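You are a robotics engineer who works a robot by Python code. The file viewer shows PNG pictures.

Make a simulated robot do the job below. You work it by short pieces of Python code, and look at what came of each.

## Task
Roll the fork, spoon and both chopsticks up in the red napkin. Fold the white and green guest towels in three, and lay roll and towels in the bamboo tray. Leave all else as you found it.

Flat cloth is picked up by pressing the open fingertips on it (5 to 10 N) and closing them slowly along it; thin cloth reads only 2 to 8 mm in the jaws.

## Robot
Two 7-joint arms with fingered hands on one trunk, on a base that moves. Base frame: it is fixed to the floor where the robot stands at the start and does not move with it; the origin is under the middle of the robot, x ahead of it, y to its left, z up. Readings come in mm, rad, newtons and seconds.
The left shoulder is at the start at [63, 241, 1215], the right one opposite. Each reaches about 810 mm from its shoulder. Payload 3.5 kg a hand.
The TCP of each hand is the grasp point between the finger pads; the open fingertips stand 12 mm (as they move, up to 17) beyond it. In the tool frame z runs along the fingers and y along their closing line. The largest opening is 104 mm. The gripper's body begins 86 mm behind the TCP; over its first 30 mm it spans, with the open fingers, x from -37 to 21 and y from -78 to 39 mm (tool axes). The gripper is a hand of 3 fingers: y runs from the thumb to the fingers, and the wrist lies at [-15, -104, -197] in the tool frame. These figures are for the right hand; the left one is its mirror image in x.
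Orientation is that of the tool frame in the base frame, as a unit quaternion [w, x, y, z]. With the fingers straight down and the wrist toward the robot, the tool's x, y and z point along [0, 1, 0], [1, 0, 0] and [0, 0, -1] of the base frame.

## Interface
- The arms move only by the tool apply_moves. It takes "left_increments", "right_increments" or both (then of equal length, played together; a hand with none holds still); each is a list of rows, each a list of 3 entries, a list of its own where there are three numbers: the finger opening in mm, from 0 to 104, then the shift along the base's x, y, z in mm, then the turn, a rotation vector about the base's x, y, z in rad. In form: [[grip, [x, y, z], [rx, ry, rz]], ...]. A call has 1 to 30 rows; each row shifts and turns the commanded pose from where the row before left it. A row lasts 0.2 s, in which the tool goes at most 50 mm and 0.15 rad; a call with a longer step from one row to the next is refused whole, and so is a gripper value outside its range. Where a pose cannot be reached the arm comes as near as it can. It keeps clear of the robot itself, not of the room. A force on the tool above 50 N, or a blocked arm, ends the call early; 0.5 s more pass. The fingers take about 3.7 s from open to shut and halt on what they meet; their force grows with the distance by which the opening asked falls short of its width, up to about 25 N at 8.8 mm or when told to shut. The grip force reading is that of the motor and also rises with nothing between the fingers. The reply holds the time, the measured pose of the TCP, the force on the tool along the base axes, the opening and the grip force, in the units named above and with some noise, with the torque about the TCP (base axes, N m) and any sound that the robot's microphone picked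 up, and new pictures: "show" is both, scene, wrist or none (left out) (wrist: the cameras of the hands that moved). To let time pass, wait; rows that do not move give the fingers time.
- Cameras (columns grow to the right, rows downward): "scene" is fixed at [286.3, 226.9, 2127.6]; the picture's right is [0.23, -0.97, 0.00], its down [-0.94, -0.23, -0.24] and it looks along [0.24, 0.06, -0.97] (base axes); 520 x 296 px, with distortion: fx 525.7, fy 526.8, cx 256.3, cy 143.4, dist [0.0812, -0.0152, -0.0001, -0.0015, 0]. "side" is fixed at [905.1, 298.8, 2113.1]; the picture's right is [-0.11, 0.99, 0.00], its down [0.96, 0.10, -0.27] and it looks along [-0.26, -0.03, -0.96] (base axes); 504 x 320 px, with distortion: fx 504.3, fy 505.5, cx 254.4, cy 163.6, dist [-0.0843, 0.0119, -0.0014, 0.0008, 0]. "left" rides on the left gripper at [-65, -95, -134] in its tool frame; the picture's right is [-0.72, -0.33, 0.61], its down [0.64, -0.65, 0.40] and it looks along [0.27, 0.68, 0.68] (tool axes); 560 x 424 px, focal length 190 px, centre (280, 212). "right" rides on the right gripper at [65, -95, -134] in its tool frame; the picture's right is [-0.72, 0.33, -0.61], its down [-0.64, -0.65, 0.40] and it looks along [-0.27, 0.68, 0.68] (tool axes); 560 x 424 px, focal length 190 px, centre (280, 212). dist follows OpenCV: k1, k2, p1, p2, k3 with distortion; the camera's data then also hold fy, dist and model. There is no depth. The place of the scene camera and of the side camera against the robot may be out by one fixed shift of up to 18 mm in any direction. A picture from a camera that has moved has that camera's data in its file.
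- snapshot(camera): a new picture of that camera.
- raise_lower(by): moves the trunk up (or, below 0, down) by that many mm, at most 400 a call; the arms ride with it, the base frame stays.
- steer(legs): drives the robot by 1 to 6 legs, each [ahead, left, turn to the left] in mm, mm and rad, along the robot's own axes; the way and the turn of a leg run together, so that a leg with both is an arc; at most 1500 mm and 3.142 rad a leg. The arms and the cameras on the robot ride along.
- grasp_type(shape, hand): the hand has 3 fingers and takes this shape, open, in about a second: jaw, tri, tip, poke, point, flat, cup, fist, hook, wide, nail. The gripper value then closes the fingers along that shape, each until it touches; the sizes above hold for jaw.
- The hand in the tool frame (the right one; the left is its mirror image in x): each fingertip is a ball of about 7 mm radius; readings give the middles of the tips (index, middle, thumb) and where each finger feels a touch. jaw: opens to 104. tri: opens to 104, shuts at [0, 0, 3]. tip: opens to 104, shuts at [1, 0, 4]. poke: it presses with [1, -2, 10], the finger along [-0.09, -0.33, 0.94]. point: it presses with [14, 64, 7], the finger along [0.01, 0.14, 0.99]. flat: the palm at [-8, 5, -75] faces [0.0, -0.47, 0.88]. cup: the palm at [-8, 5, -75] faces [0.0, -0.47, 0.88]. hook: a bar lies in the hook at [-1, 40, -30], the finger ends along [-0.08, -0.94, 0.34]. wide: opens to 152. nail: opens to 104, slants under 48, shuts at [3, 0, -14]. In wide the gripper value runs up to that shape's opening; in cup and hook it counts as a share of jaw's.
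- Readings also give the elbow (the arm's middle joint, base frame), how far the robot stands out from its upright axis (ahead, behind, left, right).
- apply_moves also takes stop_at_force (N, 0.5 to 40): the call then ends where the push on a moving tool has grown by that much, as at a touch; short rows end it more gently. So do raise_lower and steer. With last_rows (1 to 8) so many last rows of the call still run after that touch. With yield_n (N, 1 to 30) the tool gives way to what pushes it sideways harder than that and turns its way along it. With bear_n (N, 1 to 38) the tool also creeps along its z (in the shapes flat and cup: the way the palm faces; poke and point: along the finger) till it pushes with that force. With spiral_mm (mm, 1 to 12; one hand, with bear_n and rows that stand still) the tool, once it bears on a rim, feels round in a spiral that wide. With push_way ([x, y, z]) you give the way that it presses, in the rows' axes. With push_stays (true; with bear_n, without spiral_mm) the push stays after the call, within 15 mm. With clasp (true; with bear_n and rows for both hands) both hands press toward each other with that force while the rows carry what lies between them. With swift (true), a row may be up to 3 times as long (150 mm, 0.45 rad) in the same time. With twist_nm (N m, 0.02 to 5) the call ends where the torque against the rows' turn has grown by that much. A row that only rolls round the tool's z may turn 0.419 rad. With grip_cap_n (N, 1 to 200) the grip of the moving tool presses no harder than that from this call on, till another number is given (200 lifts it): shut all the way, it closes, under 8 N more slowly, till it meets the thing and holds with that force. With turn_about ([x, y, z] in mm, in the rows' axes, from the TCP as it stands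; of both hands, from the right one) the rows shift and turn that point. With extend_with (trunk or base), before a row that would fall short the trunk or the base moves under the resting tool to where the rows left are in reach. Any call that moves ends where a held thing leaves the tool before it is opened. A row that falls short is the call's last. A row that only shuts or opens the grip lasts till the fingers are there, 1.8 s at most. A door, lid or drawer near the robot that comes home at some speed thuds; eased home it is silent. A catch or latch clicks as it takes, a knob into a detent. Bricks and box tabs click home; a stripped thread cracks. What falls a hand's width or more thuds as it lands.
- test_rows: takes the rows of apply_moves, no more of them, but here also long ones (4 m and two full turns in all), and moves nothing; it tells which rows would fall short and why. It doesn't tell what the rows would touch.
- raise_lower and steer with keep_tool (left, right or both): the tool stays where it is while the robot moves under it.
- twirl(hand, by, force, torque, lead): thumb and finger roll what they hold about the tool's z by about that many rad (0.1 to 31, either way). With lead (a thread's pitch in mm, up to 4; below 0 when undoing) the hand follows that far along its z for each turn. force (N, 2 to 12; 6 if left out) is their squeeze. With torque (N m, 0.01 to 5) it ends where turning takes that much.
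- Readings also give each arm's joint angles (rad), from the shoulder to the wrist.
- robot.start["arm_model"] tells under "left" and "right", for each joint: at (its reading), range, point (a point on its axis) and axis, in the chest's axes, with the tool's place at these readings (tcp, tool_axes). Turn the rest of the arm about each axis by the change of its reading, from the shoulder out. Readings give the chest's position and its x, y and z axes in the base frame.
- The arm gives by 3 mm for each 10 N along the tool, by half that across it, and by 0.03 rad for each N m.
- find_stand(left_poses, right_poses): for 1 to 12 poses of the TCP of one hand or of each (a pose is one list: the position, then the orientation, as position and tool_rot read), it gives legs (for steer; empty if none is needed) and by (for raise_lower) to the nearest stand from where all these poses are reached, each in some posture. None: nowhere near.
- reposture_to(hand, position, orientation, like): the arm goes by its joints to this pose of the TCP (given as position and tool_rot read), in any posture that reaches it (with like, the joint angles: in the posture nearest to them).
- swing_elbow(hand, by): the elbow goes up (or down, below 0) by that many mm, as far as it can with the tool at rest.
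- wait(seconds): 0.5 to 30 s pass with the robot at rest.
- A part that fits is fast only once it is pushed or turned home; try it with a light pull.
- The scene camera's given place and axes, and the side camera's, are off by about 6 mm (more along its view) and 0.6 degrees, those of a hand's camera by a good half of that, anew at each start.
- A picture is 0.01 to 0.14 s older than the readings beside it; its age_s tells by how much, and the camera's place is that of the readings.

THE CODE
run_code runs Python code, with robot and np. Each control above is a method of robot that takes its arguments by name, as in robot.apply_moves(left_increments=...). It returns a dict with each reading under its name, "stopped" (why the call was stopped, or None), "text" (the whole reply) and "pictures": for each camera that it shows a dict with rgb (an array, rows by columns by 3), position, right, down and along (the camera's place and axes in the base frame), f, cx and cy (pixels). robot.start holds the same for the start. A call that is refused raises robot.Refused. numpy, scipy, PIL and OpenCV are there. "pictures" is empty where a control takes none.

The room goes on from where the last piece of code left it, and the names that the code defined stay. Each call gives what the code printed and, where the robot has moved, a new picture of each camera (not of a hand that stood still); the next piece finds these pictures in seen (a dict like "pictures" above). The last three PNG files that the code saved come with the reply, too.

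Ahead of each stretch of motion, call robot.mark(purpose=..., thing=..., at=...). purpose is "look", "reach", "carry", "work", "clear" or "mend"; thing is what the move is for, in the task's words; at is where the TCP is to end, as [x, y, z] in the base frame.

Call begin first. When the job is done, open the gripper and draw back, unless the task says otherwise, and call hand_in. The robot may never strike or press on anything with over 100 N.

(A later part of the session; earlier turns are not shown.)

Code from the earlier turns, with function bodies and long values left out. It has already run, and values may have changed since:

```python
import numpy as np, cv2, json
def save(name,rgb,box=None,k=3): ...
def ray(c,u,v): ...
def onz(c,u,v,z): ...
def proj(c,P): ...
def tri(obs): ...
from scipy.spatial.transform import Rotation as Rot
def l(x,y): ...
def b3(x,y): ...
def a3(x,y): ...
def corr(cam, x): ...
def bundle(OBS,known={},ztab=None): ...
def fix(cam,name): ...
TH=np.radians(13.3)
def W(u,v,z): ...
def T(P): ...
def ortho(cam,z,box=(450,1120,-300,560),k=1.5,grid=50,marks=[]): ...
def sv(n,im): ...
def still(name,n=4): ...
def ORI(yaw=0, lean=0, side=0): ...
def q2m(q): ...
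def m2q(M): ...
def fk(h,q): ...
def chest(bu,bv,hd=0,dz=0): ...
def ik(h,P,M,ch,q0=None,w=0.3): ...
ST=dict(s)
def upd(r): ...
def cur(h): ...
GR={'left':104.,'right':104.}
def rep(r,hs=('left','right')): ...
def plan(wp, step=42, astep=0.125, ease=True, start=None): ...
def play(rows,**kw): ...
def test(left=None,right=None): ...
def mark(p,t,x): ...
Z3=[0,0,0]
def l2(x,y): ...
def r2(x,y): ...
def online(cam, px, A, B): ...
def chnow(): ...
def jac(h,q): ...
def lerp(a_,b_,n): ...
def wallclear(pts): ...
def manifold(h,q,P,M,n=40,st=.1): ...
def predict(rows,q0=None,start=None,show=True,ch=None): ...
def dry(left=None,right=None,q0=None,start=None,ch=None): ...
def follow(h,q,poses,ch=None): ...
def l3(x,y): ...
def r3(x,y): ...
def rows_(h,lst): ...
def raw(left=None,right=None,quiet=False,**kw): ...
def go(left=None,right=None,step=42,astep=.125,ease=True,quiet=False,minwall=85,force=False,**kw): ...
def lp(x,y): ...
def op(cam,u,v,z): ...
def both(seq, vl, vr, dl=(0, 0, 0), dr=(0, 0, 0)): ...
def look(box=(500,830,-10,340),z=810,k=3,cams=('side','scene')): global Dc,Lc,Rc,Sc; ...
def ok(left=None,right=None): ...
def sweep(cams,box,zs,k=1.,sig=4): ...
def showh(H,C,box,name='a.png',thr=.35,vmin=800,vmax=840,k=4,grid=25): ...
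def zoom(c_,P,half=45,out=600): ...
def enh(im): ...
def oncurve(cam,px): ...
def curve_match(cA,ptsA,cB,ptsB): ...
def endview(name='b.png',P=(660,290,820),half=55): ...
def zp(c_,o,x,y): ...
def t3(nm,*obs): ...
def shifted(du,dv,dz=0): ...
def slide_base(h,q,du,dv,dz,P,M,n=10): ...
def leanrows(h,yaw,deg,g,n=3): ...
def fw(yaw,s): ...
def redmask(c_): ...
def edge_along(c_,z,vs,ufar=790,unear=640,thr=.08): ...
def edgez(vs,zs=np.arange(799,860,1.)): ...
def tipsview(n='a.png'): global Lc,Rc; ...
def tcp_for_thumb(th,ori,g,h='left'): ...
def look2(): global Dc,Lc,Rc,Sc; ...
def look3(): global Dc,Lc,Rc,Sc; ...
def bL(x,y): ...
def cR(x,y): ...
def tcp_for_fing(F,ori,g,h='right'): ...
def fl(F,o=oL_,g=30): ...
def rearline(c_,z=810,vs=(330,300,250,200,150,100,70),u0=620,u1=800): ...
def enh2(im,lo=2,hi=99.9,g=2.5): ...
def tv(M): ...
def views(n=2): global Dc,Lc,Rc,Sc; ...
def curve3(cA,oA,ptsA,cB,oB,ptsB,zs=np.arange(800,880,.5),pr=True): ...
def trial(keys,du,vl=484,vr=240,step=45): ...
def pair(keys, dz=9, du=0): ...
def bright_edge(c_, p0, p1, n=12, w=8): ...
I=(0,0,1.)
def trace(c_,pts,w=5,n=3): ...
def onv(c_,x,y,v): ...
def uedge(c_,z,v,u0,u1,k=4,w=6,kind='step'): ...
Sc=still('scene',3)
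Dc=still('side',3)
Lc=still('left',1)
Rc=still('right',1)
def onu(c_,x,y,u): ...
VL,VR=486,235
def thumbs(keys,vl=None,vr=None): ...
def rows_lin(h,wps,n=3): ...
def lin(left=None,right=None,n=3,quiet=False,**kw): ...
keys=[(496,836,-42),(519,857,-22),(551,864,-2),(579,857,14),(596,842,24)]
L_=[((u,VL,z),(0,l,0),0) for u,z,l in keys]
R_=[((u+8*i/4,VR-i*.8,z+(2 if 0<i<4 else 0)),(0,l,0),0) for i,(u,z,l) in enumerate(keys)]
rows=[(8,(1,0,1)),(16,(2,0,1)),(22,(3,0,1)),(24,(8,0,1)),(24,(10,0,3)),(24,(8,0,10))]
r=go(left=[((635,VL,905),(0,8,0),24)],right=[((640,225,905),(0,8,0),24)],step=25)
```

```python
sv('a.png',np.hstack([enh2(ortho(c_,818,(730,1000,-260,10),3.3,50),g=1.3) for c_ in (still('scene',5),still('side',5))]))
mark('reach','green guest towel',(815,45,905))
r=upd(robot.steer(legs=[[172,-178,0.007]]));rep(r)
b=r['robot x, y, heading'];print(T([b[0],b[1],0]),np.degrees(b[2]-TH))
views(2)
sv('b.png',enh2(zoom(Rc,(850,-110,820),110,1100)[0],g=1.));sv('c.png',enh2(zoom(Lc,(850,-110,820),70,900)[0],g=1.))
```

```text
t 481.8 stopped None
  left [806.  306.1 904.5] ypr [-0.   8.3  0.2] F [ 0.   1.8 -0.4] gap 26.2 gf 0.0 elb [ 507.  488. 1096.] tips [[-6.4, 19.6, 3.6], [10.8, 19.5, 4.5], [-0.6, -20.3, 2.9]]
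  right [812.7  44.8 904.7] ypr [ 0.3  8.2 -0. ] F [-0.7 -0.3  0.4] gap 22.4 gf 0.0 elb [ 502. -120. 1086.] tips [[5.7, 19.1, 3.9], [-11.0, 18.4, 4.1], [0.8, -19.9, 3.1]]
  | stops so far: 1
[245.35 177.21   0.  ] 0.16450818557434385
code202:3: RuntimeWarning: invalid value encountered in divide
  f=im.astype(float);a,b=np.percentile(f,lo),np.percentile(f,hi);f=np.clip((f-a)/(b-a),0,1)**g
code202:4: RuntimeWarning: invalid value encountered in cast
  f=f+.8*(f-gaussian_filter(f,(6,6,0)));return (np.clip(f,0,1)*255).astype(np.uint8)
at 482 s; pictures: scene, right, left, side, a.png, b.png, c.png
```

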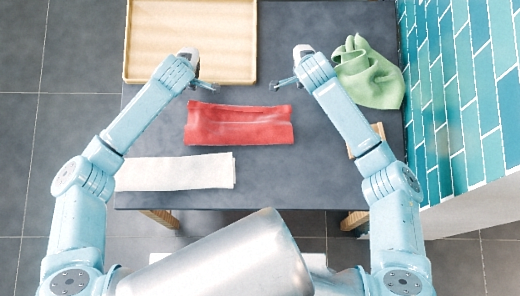

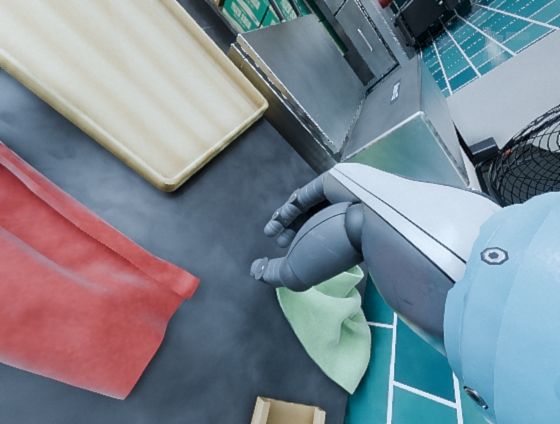

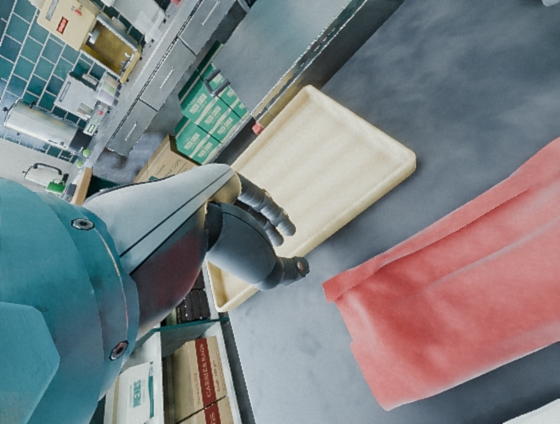

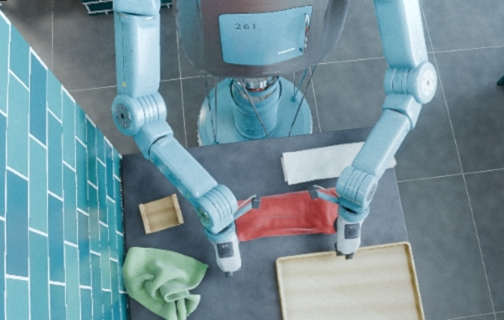

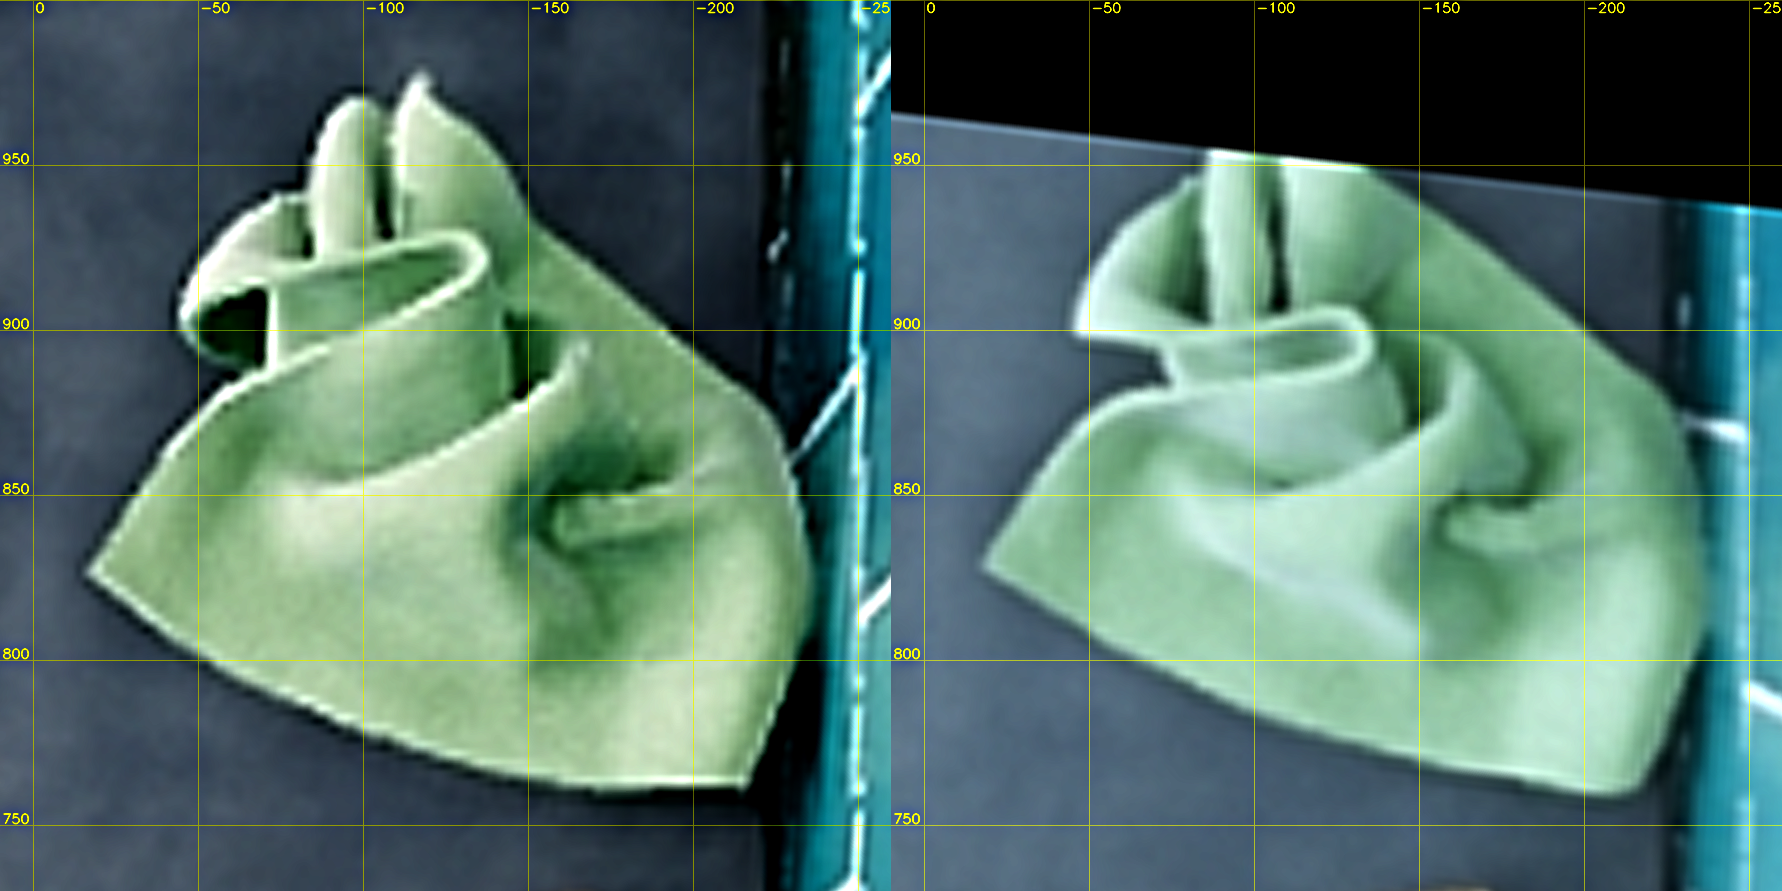

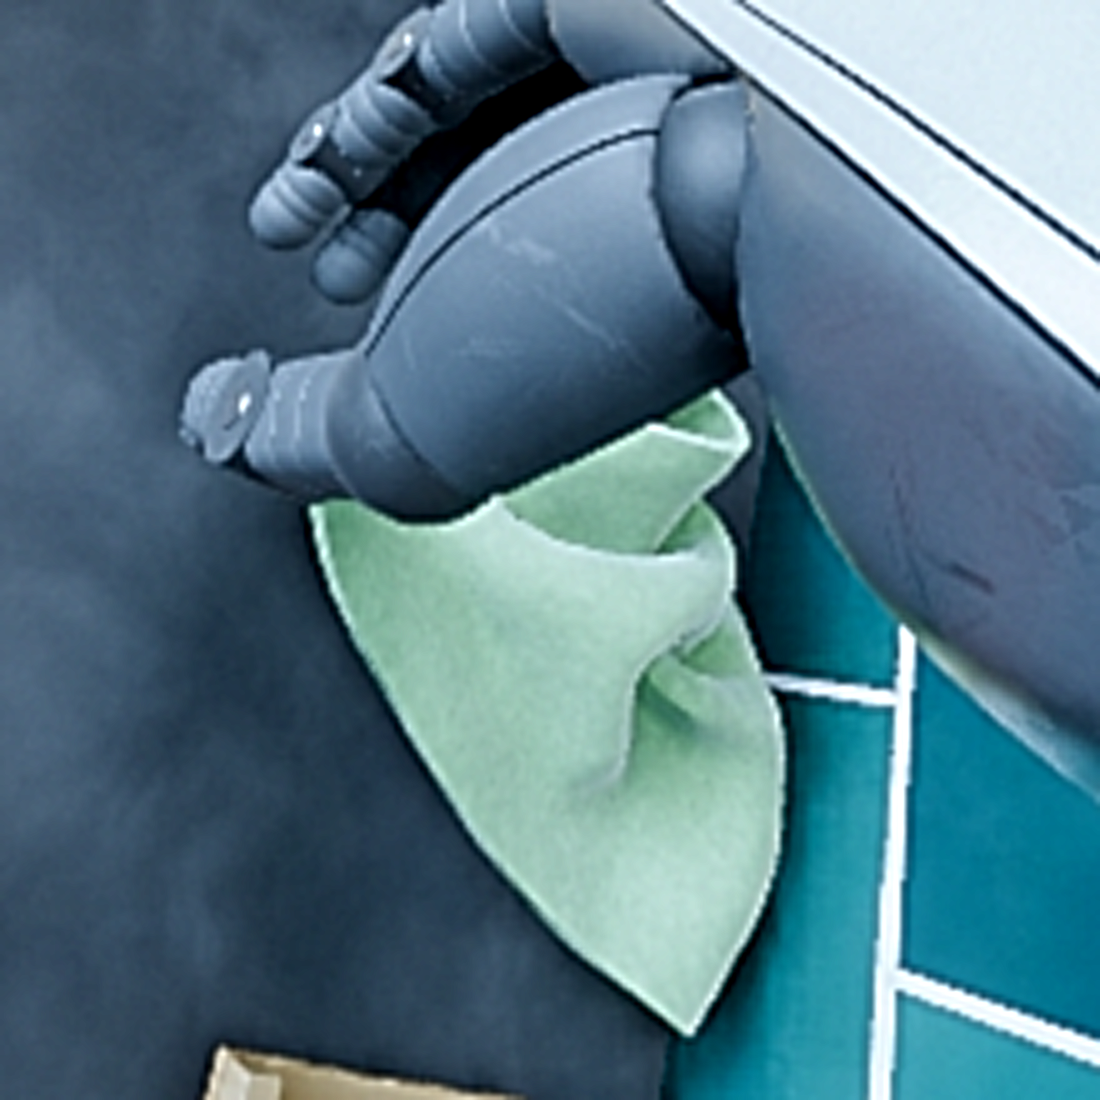

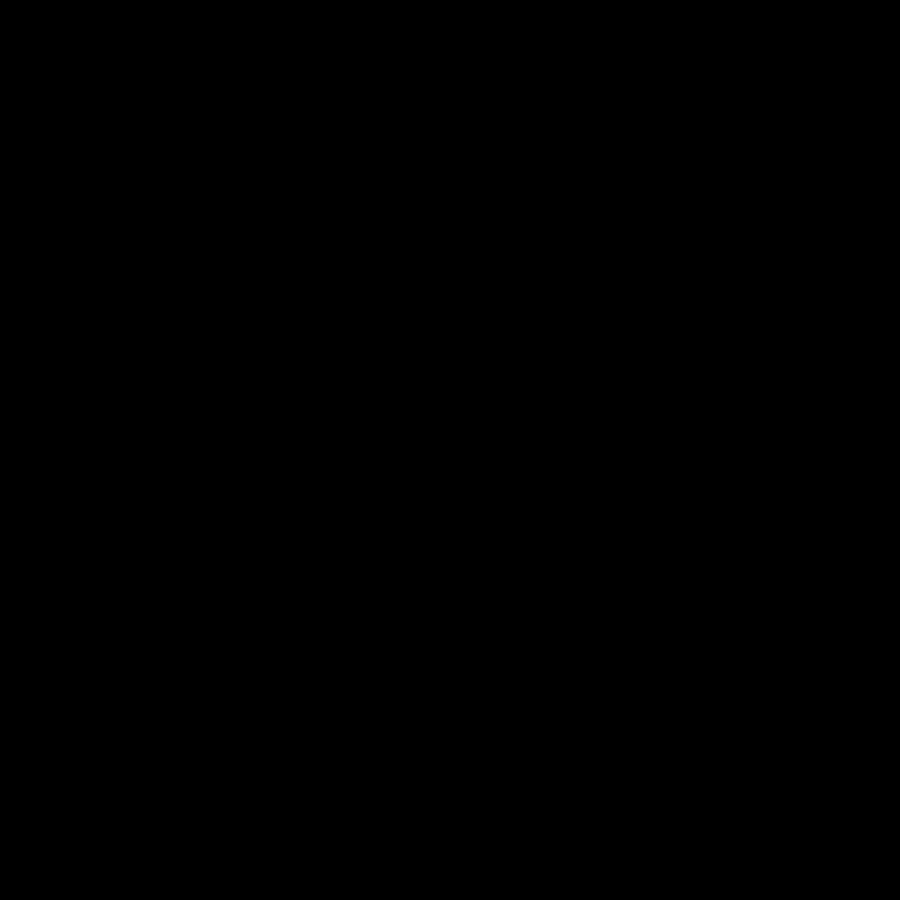

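```python
im1,o1=zoom(Rc,(850,-110,820),110,1100);im2,o2=zoom(Dc,(830,-45,812),25,900)
sv('a.png',enh2(im2,g=1.2))
def pD(u,v,z=818): return (Dc,*proj(Dc,W(u,v,z)))
A=t3('A',zp(Rc,o1,312,508),pD(828.5,-17.5))
eD=[tuple(proj(Dc,W(u,v,818))) for u,v in [(828.5,-17.5),(806,-50),(783,-100),(769,-150),(759,-210)]]
curve3(Rc,o1,[(322,555),(345,620),(400,720),(470,830),(560,935),(690,1035)],Dc,I,eD,zs=np.arange(798,850,.5))
box=(780,900,-110,0)
H,C=sweep([Rc,Dc],box,np.arange(800,860,1.),1.,5)
for yaw,l in [(-80,-25),(-90,-25),(-100,-25),(-85,-15)]:
    R_=[((826,10,860),(yaw*.8,l*.8,0),40),((830,-15,820),(yaw,l,0),40)]
    rows=plan(dict(right=R_),42,.125,True);print(yaw,l);predict(rows,show=True);print(robot.test_rows(**rows)['text'][:160].split('\n')[0])
```

```text
A [822.4 -22.7 816. ] [7.8, 7.8]
(322, 555) [810.6 -42.2 807.5] 0.22
(345, 620) [800.9 -59.8 804. ] 0.2
(400, 720) [787.3 -88.2 805.5] 0.26
(470, 830) [ 774.4 -126.4  803. ] 0.07
(560, 935) [ 764.5 -169.3  804. ] 0.07
(690, 1035) [ 759.4 -209.3  821. ] 0.03
-80 -25
  pred right wall 121 err 39.0 minelbz 1070 minwrz 981 lim j1 0.10 elb [ 522.   32. 1126.] q [ 0.94 -0.26 -0.8   0.25 -0.49 -1.47  2.13]
right hand would fall short: row 12, 13, 14 (row 12: the arm is stretched; short by 19.0 mm and 0.122 rad; the last pose is in reach with the trunk moved by -15
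-90 -25
  pred right wall 122 err 55.8 minelbz 1073 minwrz 993 lim j1 0.07 elb [ 529.   36. 1139.] q [ 0.99 -0.27 -0.81  0.19 -0.38 -1.51  2.21]
right hand would fall short: row 12, 13, 14, 15 (row 12: the arm is stretched; short by 10.0 mm and 0.122 rad; the last pose is in reach with the trunk moved by
-100 -25
  pred right wall 122 err 72.3 minelbz 1076 minwrz 1004 lim j1 0.09 elb [ 532.   27. 1137.] q [ 0.99 -0.24 -0.77  0.26 -0.31 -1.61  2.27]
right hand would fall short: row 11, 12, 13, 14, 15, 16 (row 11: the arm is stretched; short by 4.0 mm and 0.052 rad; the last pose is in reach with the trunk m
-85 -15
  pred right wall 122 err 34.3 minelbz 1075 minwrz 1003 lim j1 0.15 elb [ 529.   15. 1127.] q [ 0.95 -0.2  -0.73  0.34 -0.36 -1.49  2.09]
right hand would fall short: row 12, 13, 14 (row 12: the arm is stretched; short by 17.0 mm and 0.122 rad; the last pose is in reach with the trunk moved by -15
at 482 s; pictures: scene, side, a.png
```

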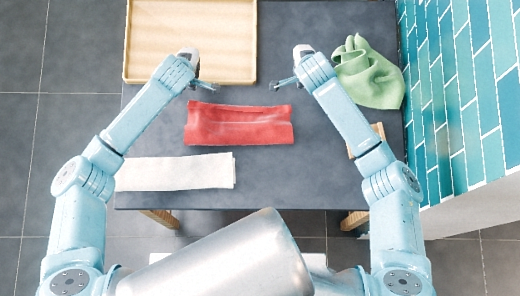

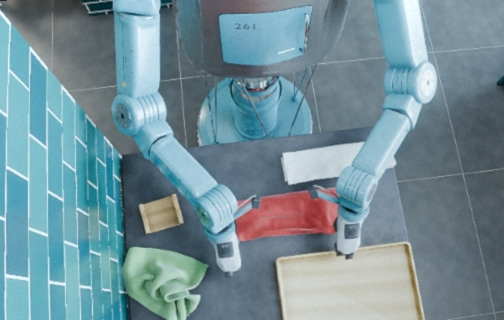

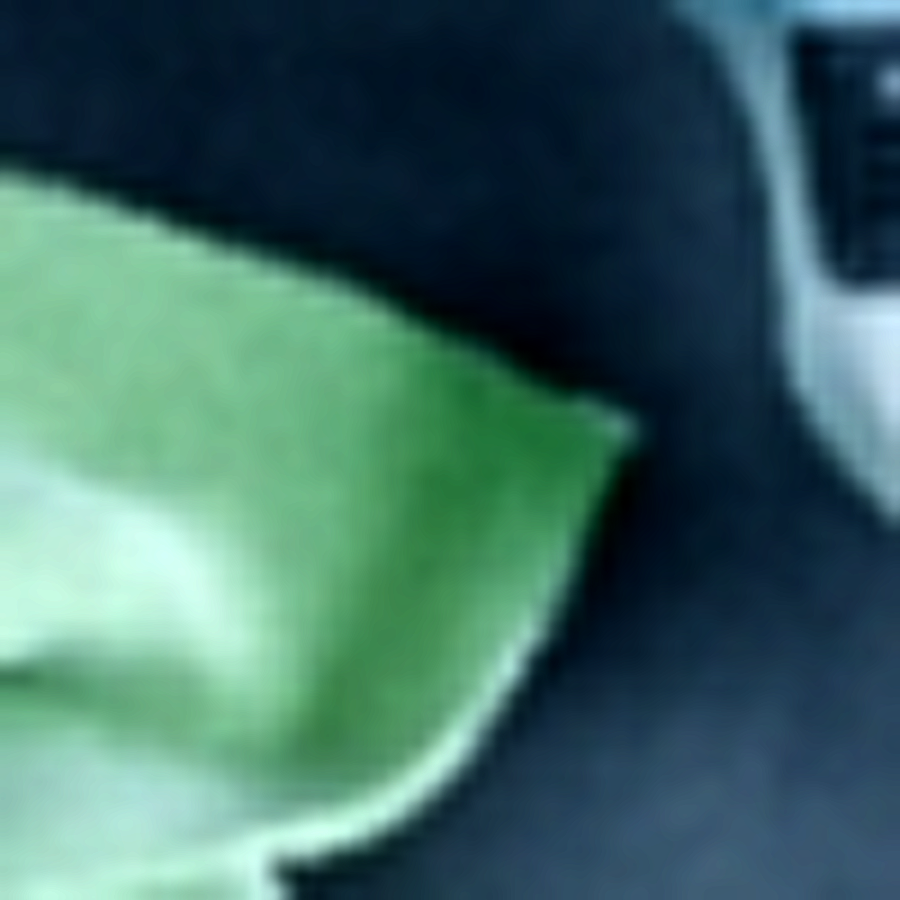

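```python
for o in [(-80,-20,20),(-80,-20,30),(-70,-20,20),(-90,-20,30),(-70,-25,25),(-65,-20,15)]:
    R_=[((822,10,860),(o[0]*.8,o[1]*.8,o[2]*.8),40),((830,-35,820),o,40)]
    rows=plan(dict(right=R_),42,.125,True);print(o,tv(ORI(*o)).round(2).tolist());predict(rows,show=True);print(robot.test_rows(**rows)['text'][:100].split('\n')[0])
```

```text
(-80, -20, 20) [[0.91, 0.28, 0.32], [0.16, -0.93, 0.34], [0.39, -0.26, -0.88]]
  pred right wall 119 err 0.1 minelbz 1046 minwrz 954 lim j1 0.24 elb [ 500.    1. 1086.] q [ 0.78 -0.16 -0.7   0.49 -0.72 -1.37  2.3 ]
every row is in reach
(-80, -20, 30) [[0.82, 0.32, 0.47], [0.16, -0.93, 0.34], [0.54, -0.2, -0.81]]
  pred right wall 118 err 0.1 minelbz 1033 minwrz 938 lim j1 0.32 elb [ 468.  -22. 1053.] q [ 0.63 -0.08 -0.66  0.73 -0.87 -1.33  2.37]
every row is in reach
(-70, -20, 20) [[0.84, 0.43, 0.32], [0.32, -0.88, 0.34], [0.43, -0.19, -0.88]]
  pred right wall 118 err 0.0 minelbz 1039 minwrz 954 lim j1 0.38 elb [ 469.  -39. 1052.] q [ 0.63 -0.02 -0.71  0.83 -0.73 -1.33  2.12]
every row is in reach
(-90, -20, 30) [[0.87, 0.17, 0.47], [0.0, -0.94, 0.34], [0.5, -0.3, -0.81]]
  pred right wall 118 err 3.3 minelbz 1039 minwrz 940 lim j3 0.12 elb [ 513.   33. 1115.] q [ 0.88 -0.27 -0.66  0.16 -0.82 -1.3   2.64]
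right hand would fall short: row 15 (row 15: the arm is stretched; short by 4.0 mm and 0.017 rad; th
(-70, -25, 25) [[0.79, 0.48, 0.38], [0.31, -0.85, 0.42], [0.53, -0.22, -0.82]]
  pred right wall 118 err 0.1 minelbz 1031 minwrz 932 lim j1 0.36 elb [ 456.  -35. 1044.] q [ 0.58 -0.04 -0.68  0.81 -0.92 -1.28  2.22]
every row is in reach
(-65, -20, 15) [[0.84, 0.49, 0.24], [0.4, -0.85, 0.34], [0.37, -0.19, -0.91]]
  pred right wall 119 err 0.0 minelbz 1042 minwrz 960 lim j1 0.40 elb [ 472.  -45. 1053.] q [ 0.64 -0.   -0.73  0.86 -0.68 -1.33  2.01]
every row is in reach
at 482 s; pictures: scene, side
```

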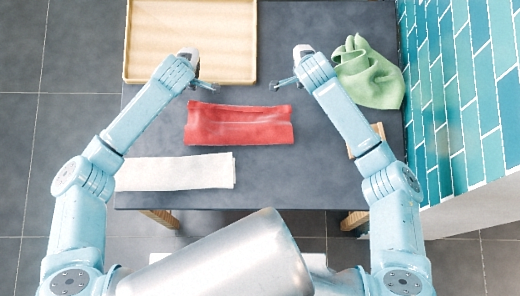

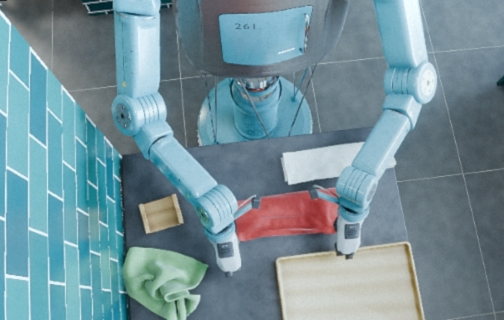

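```python
o=(-80,-20,22);X_,Y_,Z_=tv(ORI(*o))
p=tcp_for_thumb((833,2,813),o,36);print(p)
mark('reach','green guest towel',tuple(p))
r=go(right=[((820,15,870),(-55,-12,15),36),(tuple(p+[0,3,14]),o,36),(tuple(p),o,36)],step=25,astep=.11)
views(2)
im1,o1=zoom(Rc,(835,-30,812),60,900);im2,o2=zoom(Dc,(830,-35,812),25,900)
sv('a.png',np.hstack([enh2(im1,g=1),enh2(im2,g=1.2)]))
```

```text
[835.97 -21.32 824.51]
  pred right wall 119 err 0.3 minelbz 1041 minwrz 955 lim j1 0.20 elb [ 503.   13. 1094.] q [ 0.81 -0.2  -0.69  0.42 -0.75 -1.34  2.35]
t 485.5 stopped None
  right [836.3 -21.1 824.9] ypr [-79.8 -20.   21.9] F [ 0.1 -0.6  0.7] gap 32.7 gf 0.0 elb [ 507.   11. 1099.] tips [[6.0, 24.4, 3.2], [-11.5, 24.6, 3.2], [0.0, -25.4, 3.5]]
  | right joints allow a turn about the tool's z of: [0.0, -2.618]
  | stops so far: 1
at 485 s; pictures: scene, right, side, a.png
```

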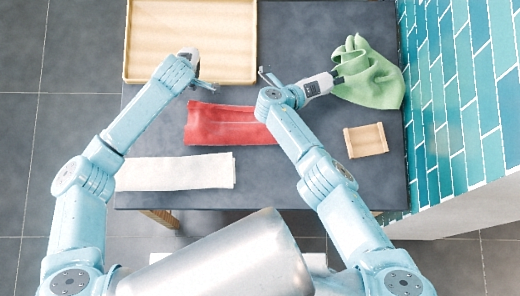

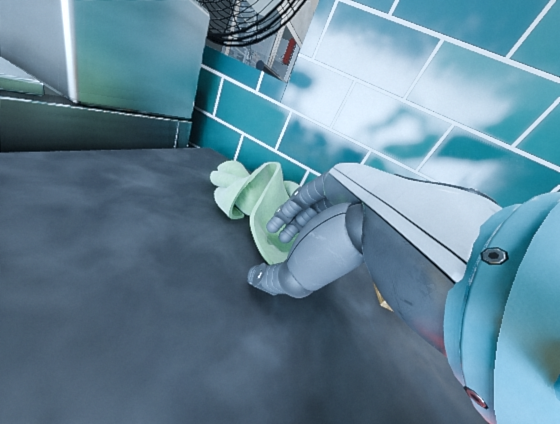

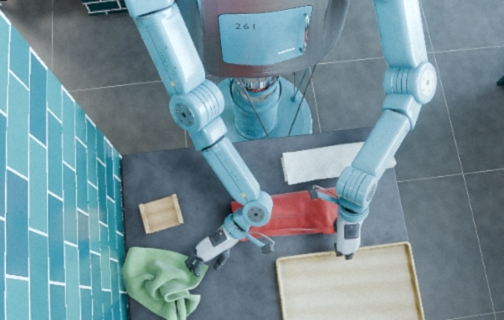

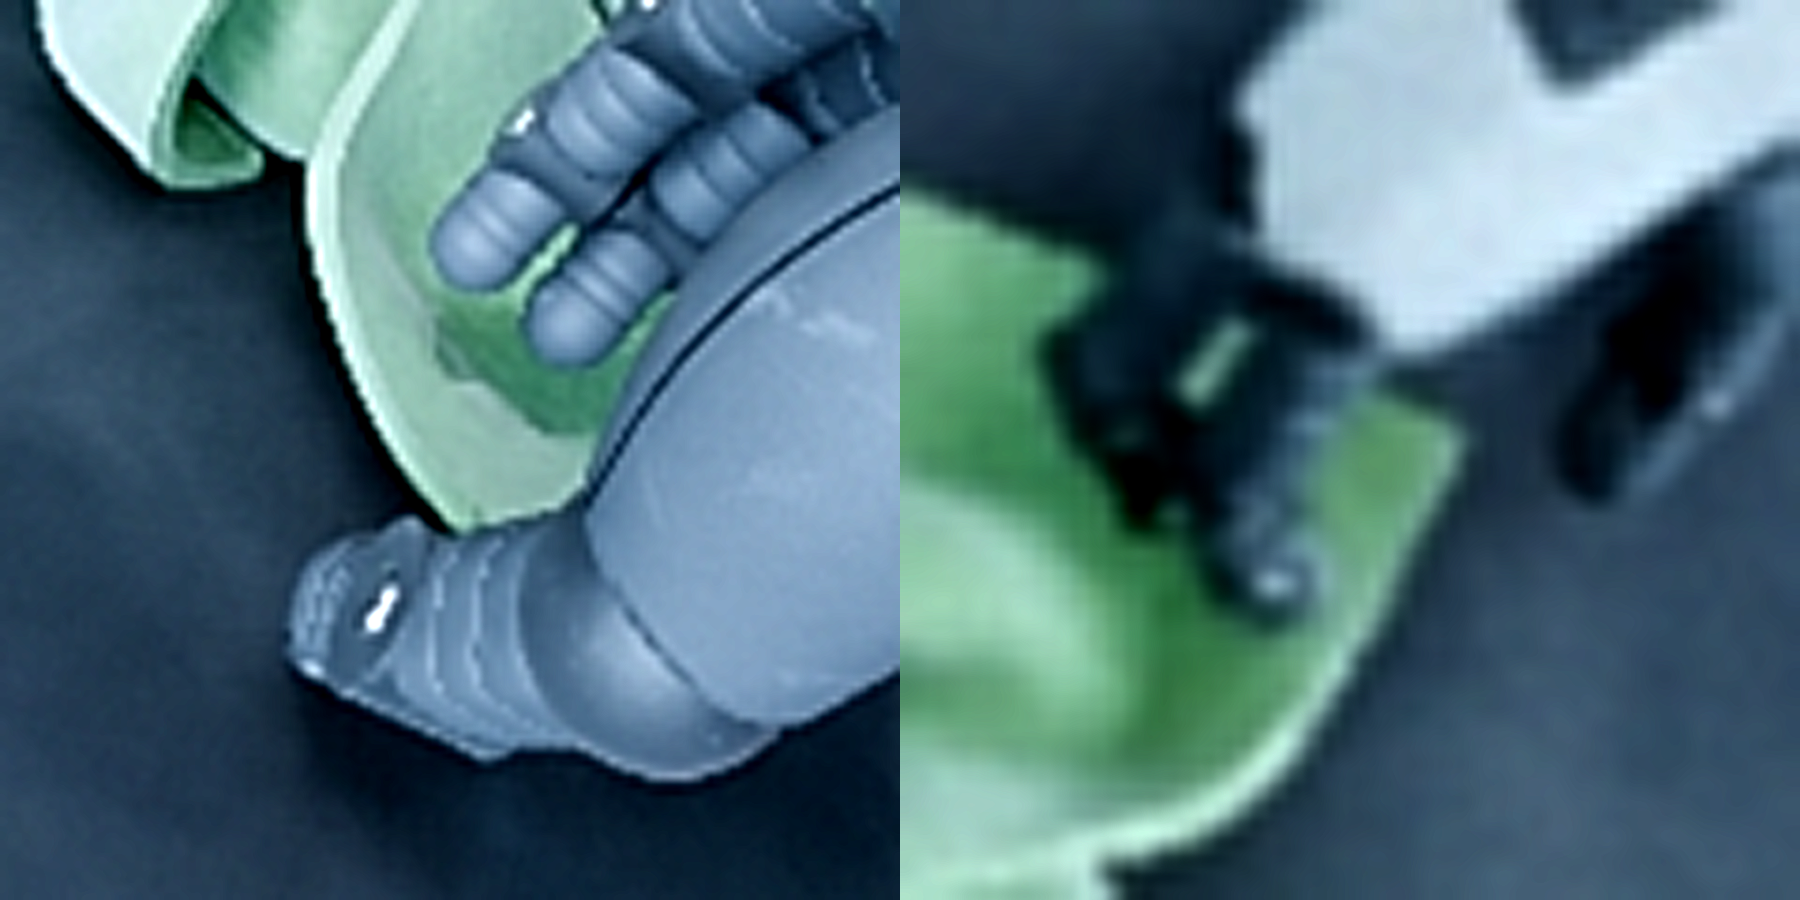

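```python
eD=[tuple(proj(Dc,W(u,v,818))) for u,v in [(828.5,-17.5),(850,-31),(868,-44),(878,-57),(881,-75),(884,-100)]]
curve3(Rc,o1,[(465,525),(420,465),(375,395),(340,310),(320,220),(330,140)],Dc,I,eD,zs=np.arange(798,860,.5))
P,M=cur('right');print([T(P+M@np.array(t)).round(1) for t in ST['right_fingertips']])
```

```text
(465, 525) [828.6 -18.3 813. ] 0.08
(420, 465) [837.7 -24.1 812. ] 0.01
(375, 395) [848.2 -30.7 812. ] 0.07
(340, 310) [859.2 -38.  815. ] 0.03
(320, 220) [868.8 -44.1 821.5] 0.08
(330, 140) [873.5 -48.8 830.5] 0.06
[array([847. , -42.8, 832.6]), array([831.5, -48. , 826.5]), array([833.5,   1.5, 813.2])]
at 485 s; pictures: none, as the robot has not moved
```

```python
o=(-80,-10,22);X_,Y_,Z_=tv(ORI(*o))
p=tcp_for_thumb((827,-3,809.5),o,34);print(p,[ (p+np.array(t)@np.array([X_,Y_,Z_])).round(1) for t in ([6,24,4],[-11,24,4])])
mark('reach','green guest towel',(832,-42,818))
r=go(right=[(tuple(p),o,34)],step=6,astep=.06,quiet=True,stop_at_force=4);rep(r,['right'])
Rc=still('right',1);ia=enh2(zoom(Rc,(835,-30,812),60,900)[0],g=1)
d=Y_*2.0;d[2]=0.1
r=raw(right=[(30,d),(26,d),(22,d),(18,d),(14,d),(10,d),(6,d+[0,0,.5]),(2,d*.5+[0,0,.7]),(0,(0,0,.7)),(0,Z3),(0,Z3)],grip_cap_n=15)
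Rc=still('right',1);Dc=still('side',1)
sv('a.png',np.hstack([ia,enh2(zoom(Rc,(835,-40,815),60,900)[0],g=1)]))
```

```text
[830.08 -26.97 816.58] [array([841.2, -49.3, 819.3]), array([825.9, -53.1, 813. ])]
t 487.0 stopped None
  right [829.6 -27.  816.6] ypr [-80.2 -10.1  21.9] F [0.4 0.3 1.8] gap 35.3 gf 0.1 elb [ 497.  -45. 1076.] tips [[5.8, 24.3, 3.4], [-11.1, 24.6, 3.6], [0.8, -24.3, 2.2]]
  | right_touch: [-, -, [-5.5, -26.5, 11.3]]
  | right joints allow a turn about the tool's z of: [0.349, -3.316]
  | stops so far: 1
t 489.6 stopped None
  right [832.3 -41.4 819.2] ypr [-80.1 -10.1  21.9] F [ 0.4 -0.4  0.1] gap 5.5 gf 14.9 elb [ 496.  -56. 1074.] tips [[6.1, 5.1, 2.1], [-10.4, 7.2, 2.0], [-0.8, -2.4, 0.4]]
  | left_mean force: [-0.32, 2.01, -0.18]
  | right_mean force: [0.41, -0.16, -0.09]
  | right joints allow a turn about the tool's z of: [0.349, -3.316]
  | stops so far: 1
at 490 s; pictures: scene, right, side, a.png
```

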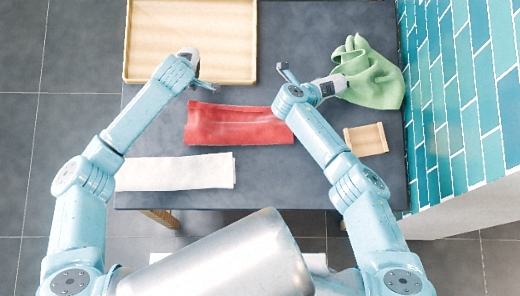

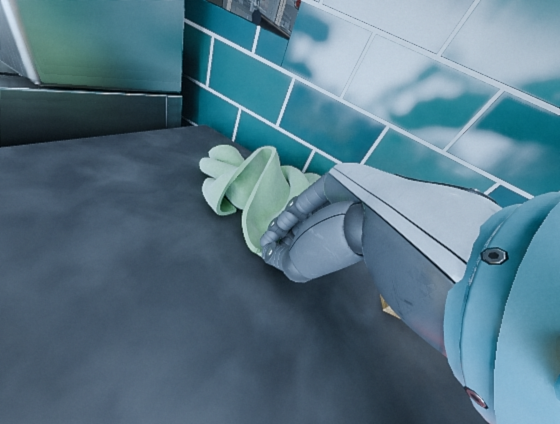

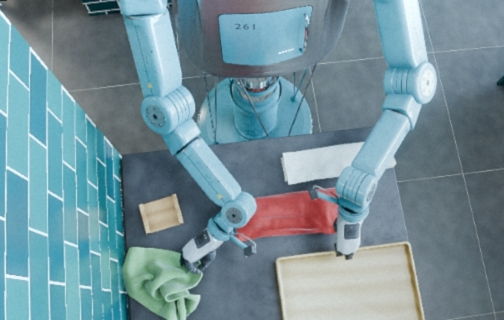

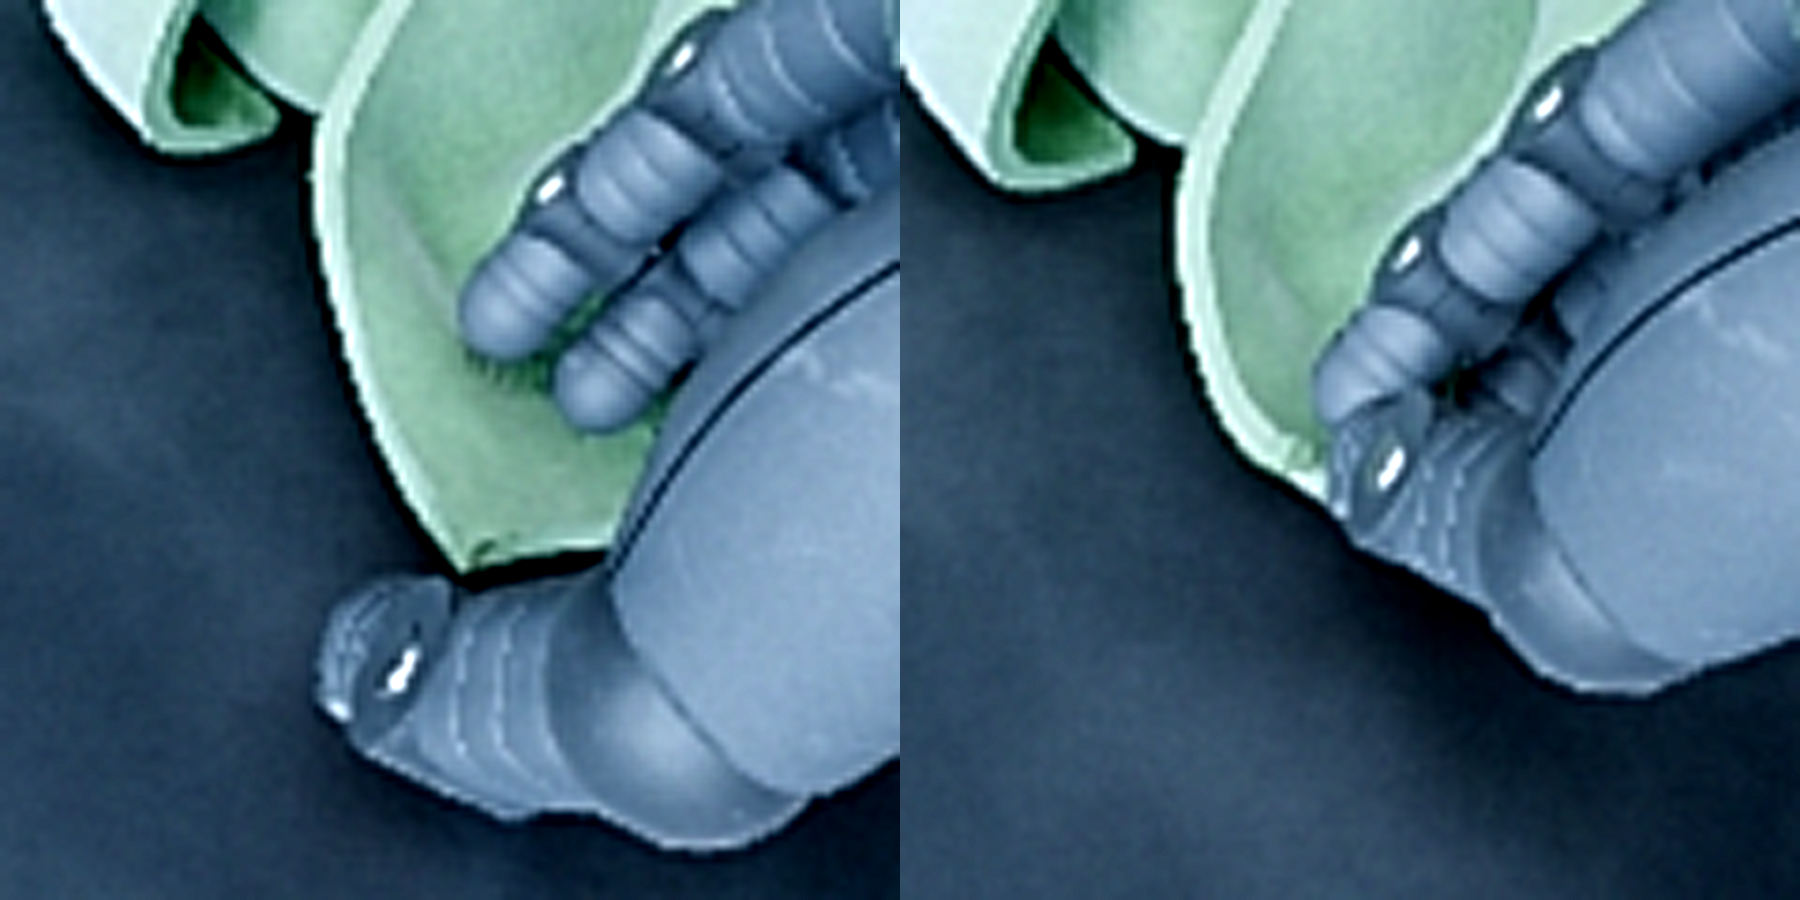

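```python
r=raw(right=[(0,(0,1,5)),(0,(0,2,7))])
Rc=still('right',1);Dc=still('side',2)
im1,o1=zoom(Rc,(835,-40,815),60,900);im2,o2=zoom(Dc,(830,-45,812),25,900)
sv('a.png',np.hstack([enh2(im1,g=1),enh2(im2,g=1.)]))
```

```text
t 490.3 stopped None
  right [832.5 -38.9 831.3] ypr [-80.1 -10.1  21.9] F [ 0.1 -0.6  0.3] gap 5.9 gf 15.0 elb [ 495.  -61. 1073.] tips [[6.1, 5.1, 2.1], [-10.4, 7.2, 2.0], [-0.2, -3.1, -0.2]]
  | right joints allow a turn about the tool's z of: [0.524, -3.491]
  | stops so far: 1
at 490 s; pictures: scene, right, side, a.png
```

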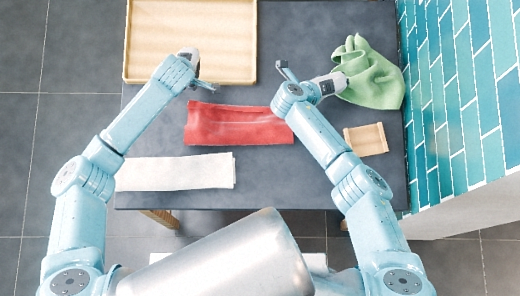

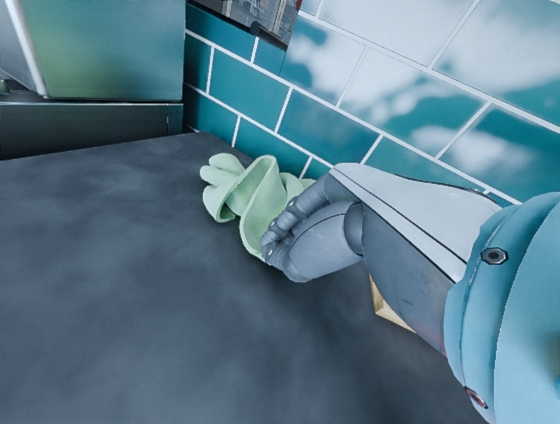

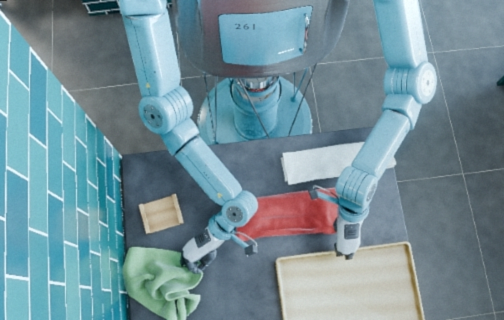

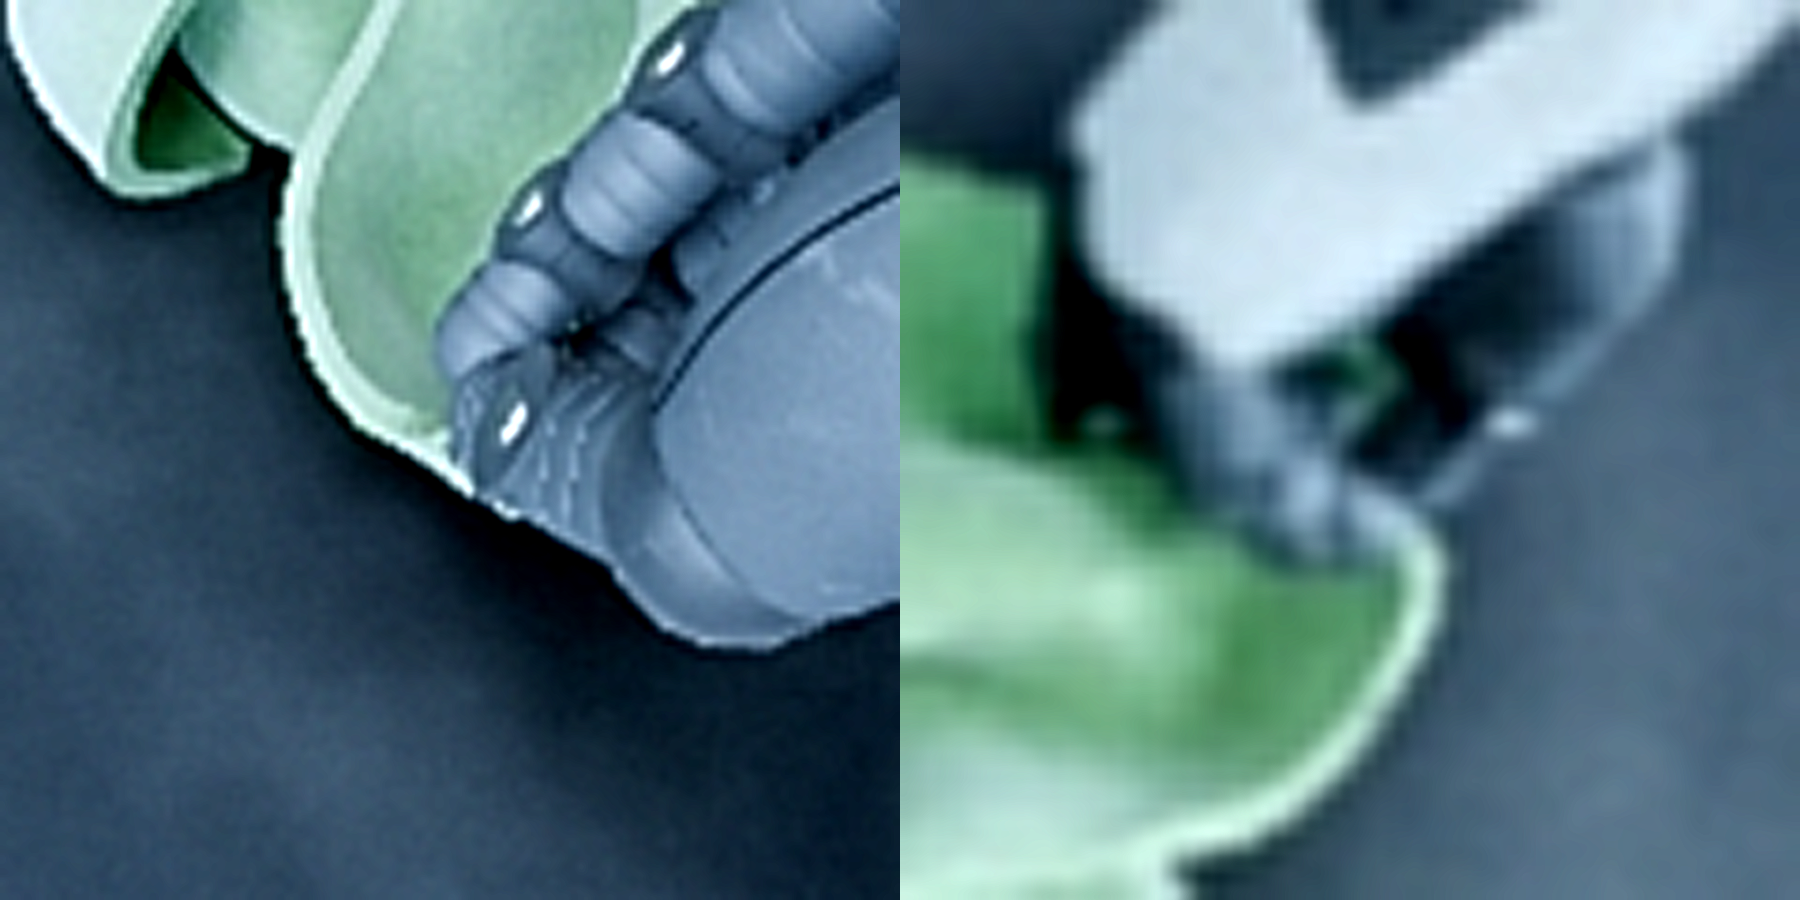

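```python
mark('mend','green guest towel',(831,-30,824))
d=-Y_*2.2;d[2]=-1
r=raw(right=[(0,(0,0,-4)),(10,d),(18,d),(26,d),(33,d),(38,d*.6),(38,Z3)])
Rc=still('right',1);Dc=still('side',2)
im1,o1=zoom(Rc,(835,-40,815),60,900);im2,o2=zoom(Dc,(830,-45,812),25,900)
sv('a.png',np.hstack([enh2(im1,g=1),enh2(im2,g=1.)]))
P,M=cur('right');print([T(P+M@np.array(t)).round(1) for t in ST['right_fingertips']])
```

```text
t 492.1 stopped None
  right [830.7 -28.9 822.8] ypr [-80.1 -10.1  21.9] F [ 0.2 -0.6  0.1] gap 37.0 gf 0.0 elb [ 497.  -49. 1075.] tips [[6.1, 25.4, 4.0], [-11.5, 26.2, 3.8], [-0.3, -26.3, 3.8]]
  | right joints allow a turn about the tool's z of: [0.349, -3.491]
  | stops so far: 1
[array([842.1, -52.5, 825.9]), array([826.3, -57.2, 819.7]), array([827.5,  -3.8, 814.6])]
at 492 s; pictures: scene, right, side, a.png
```

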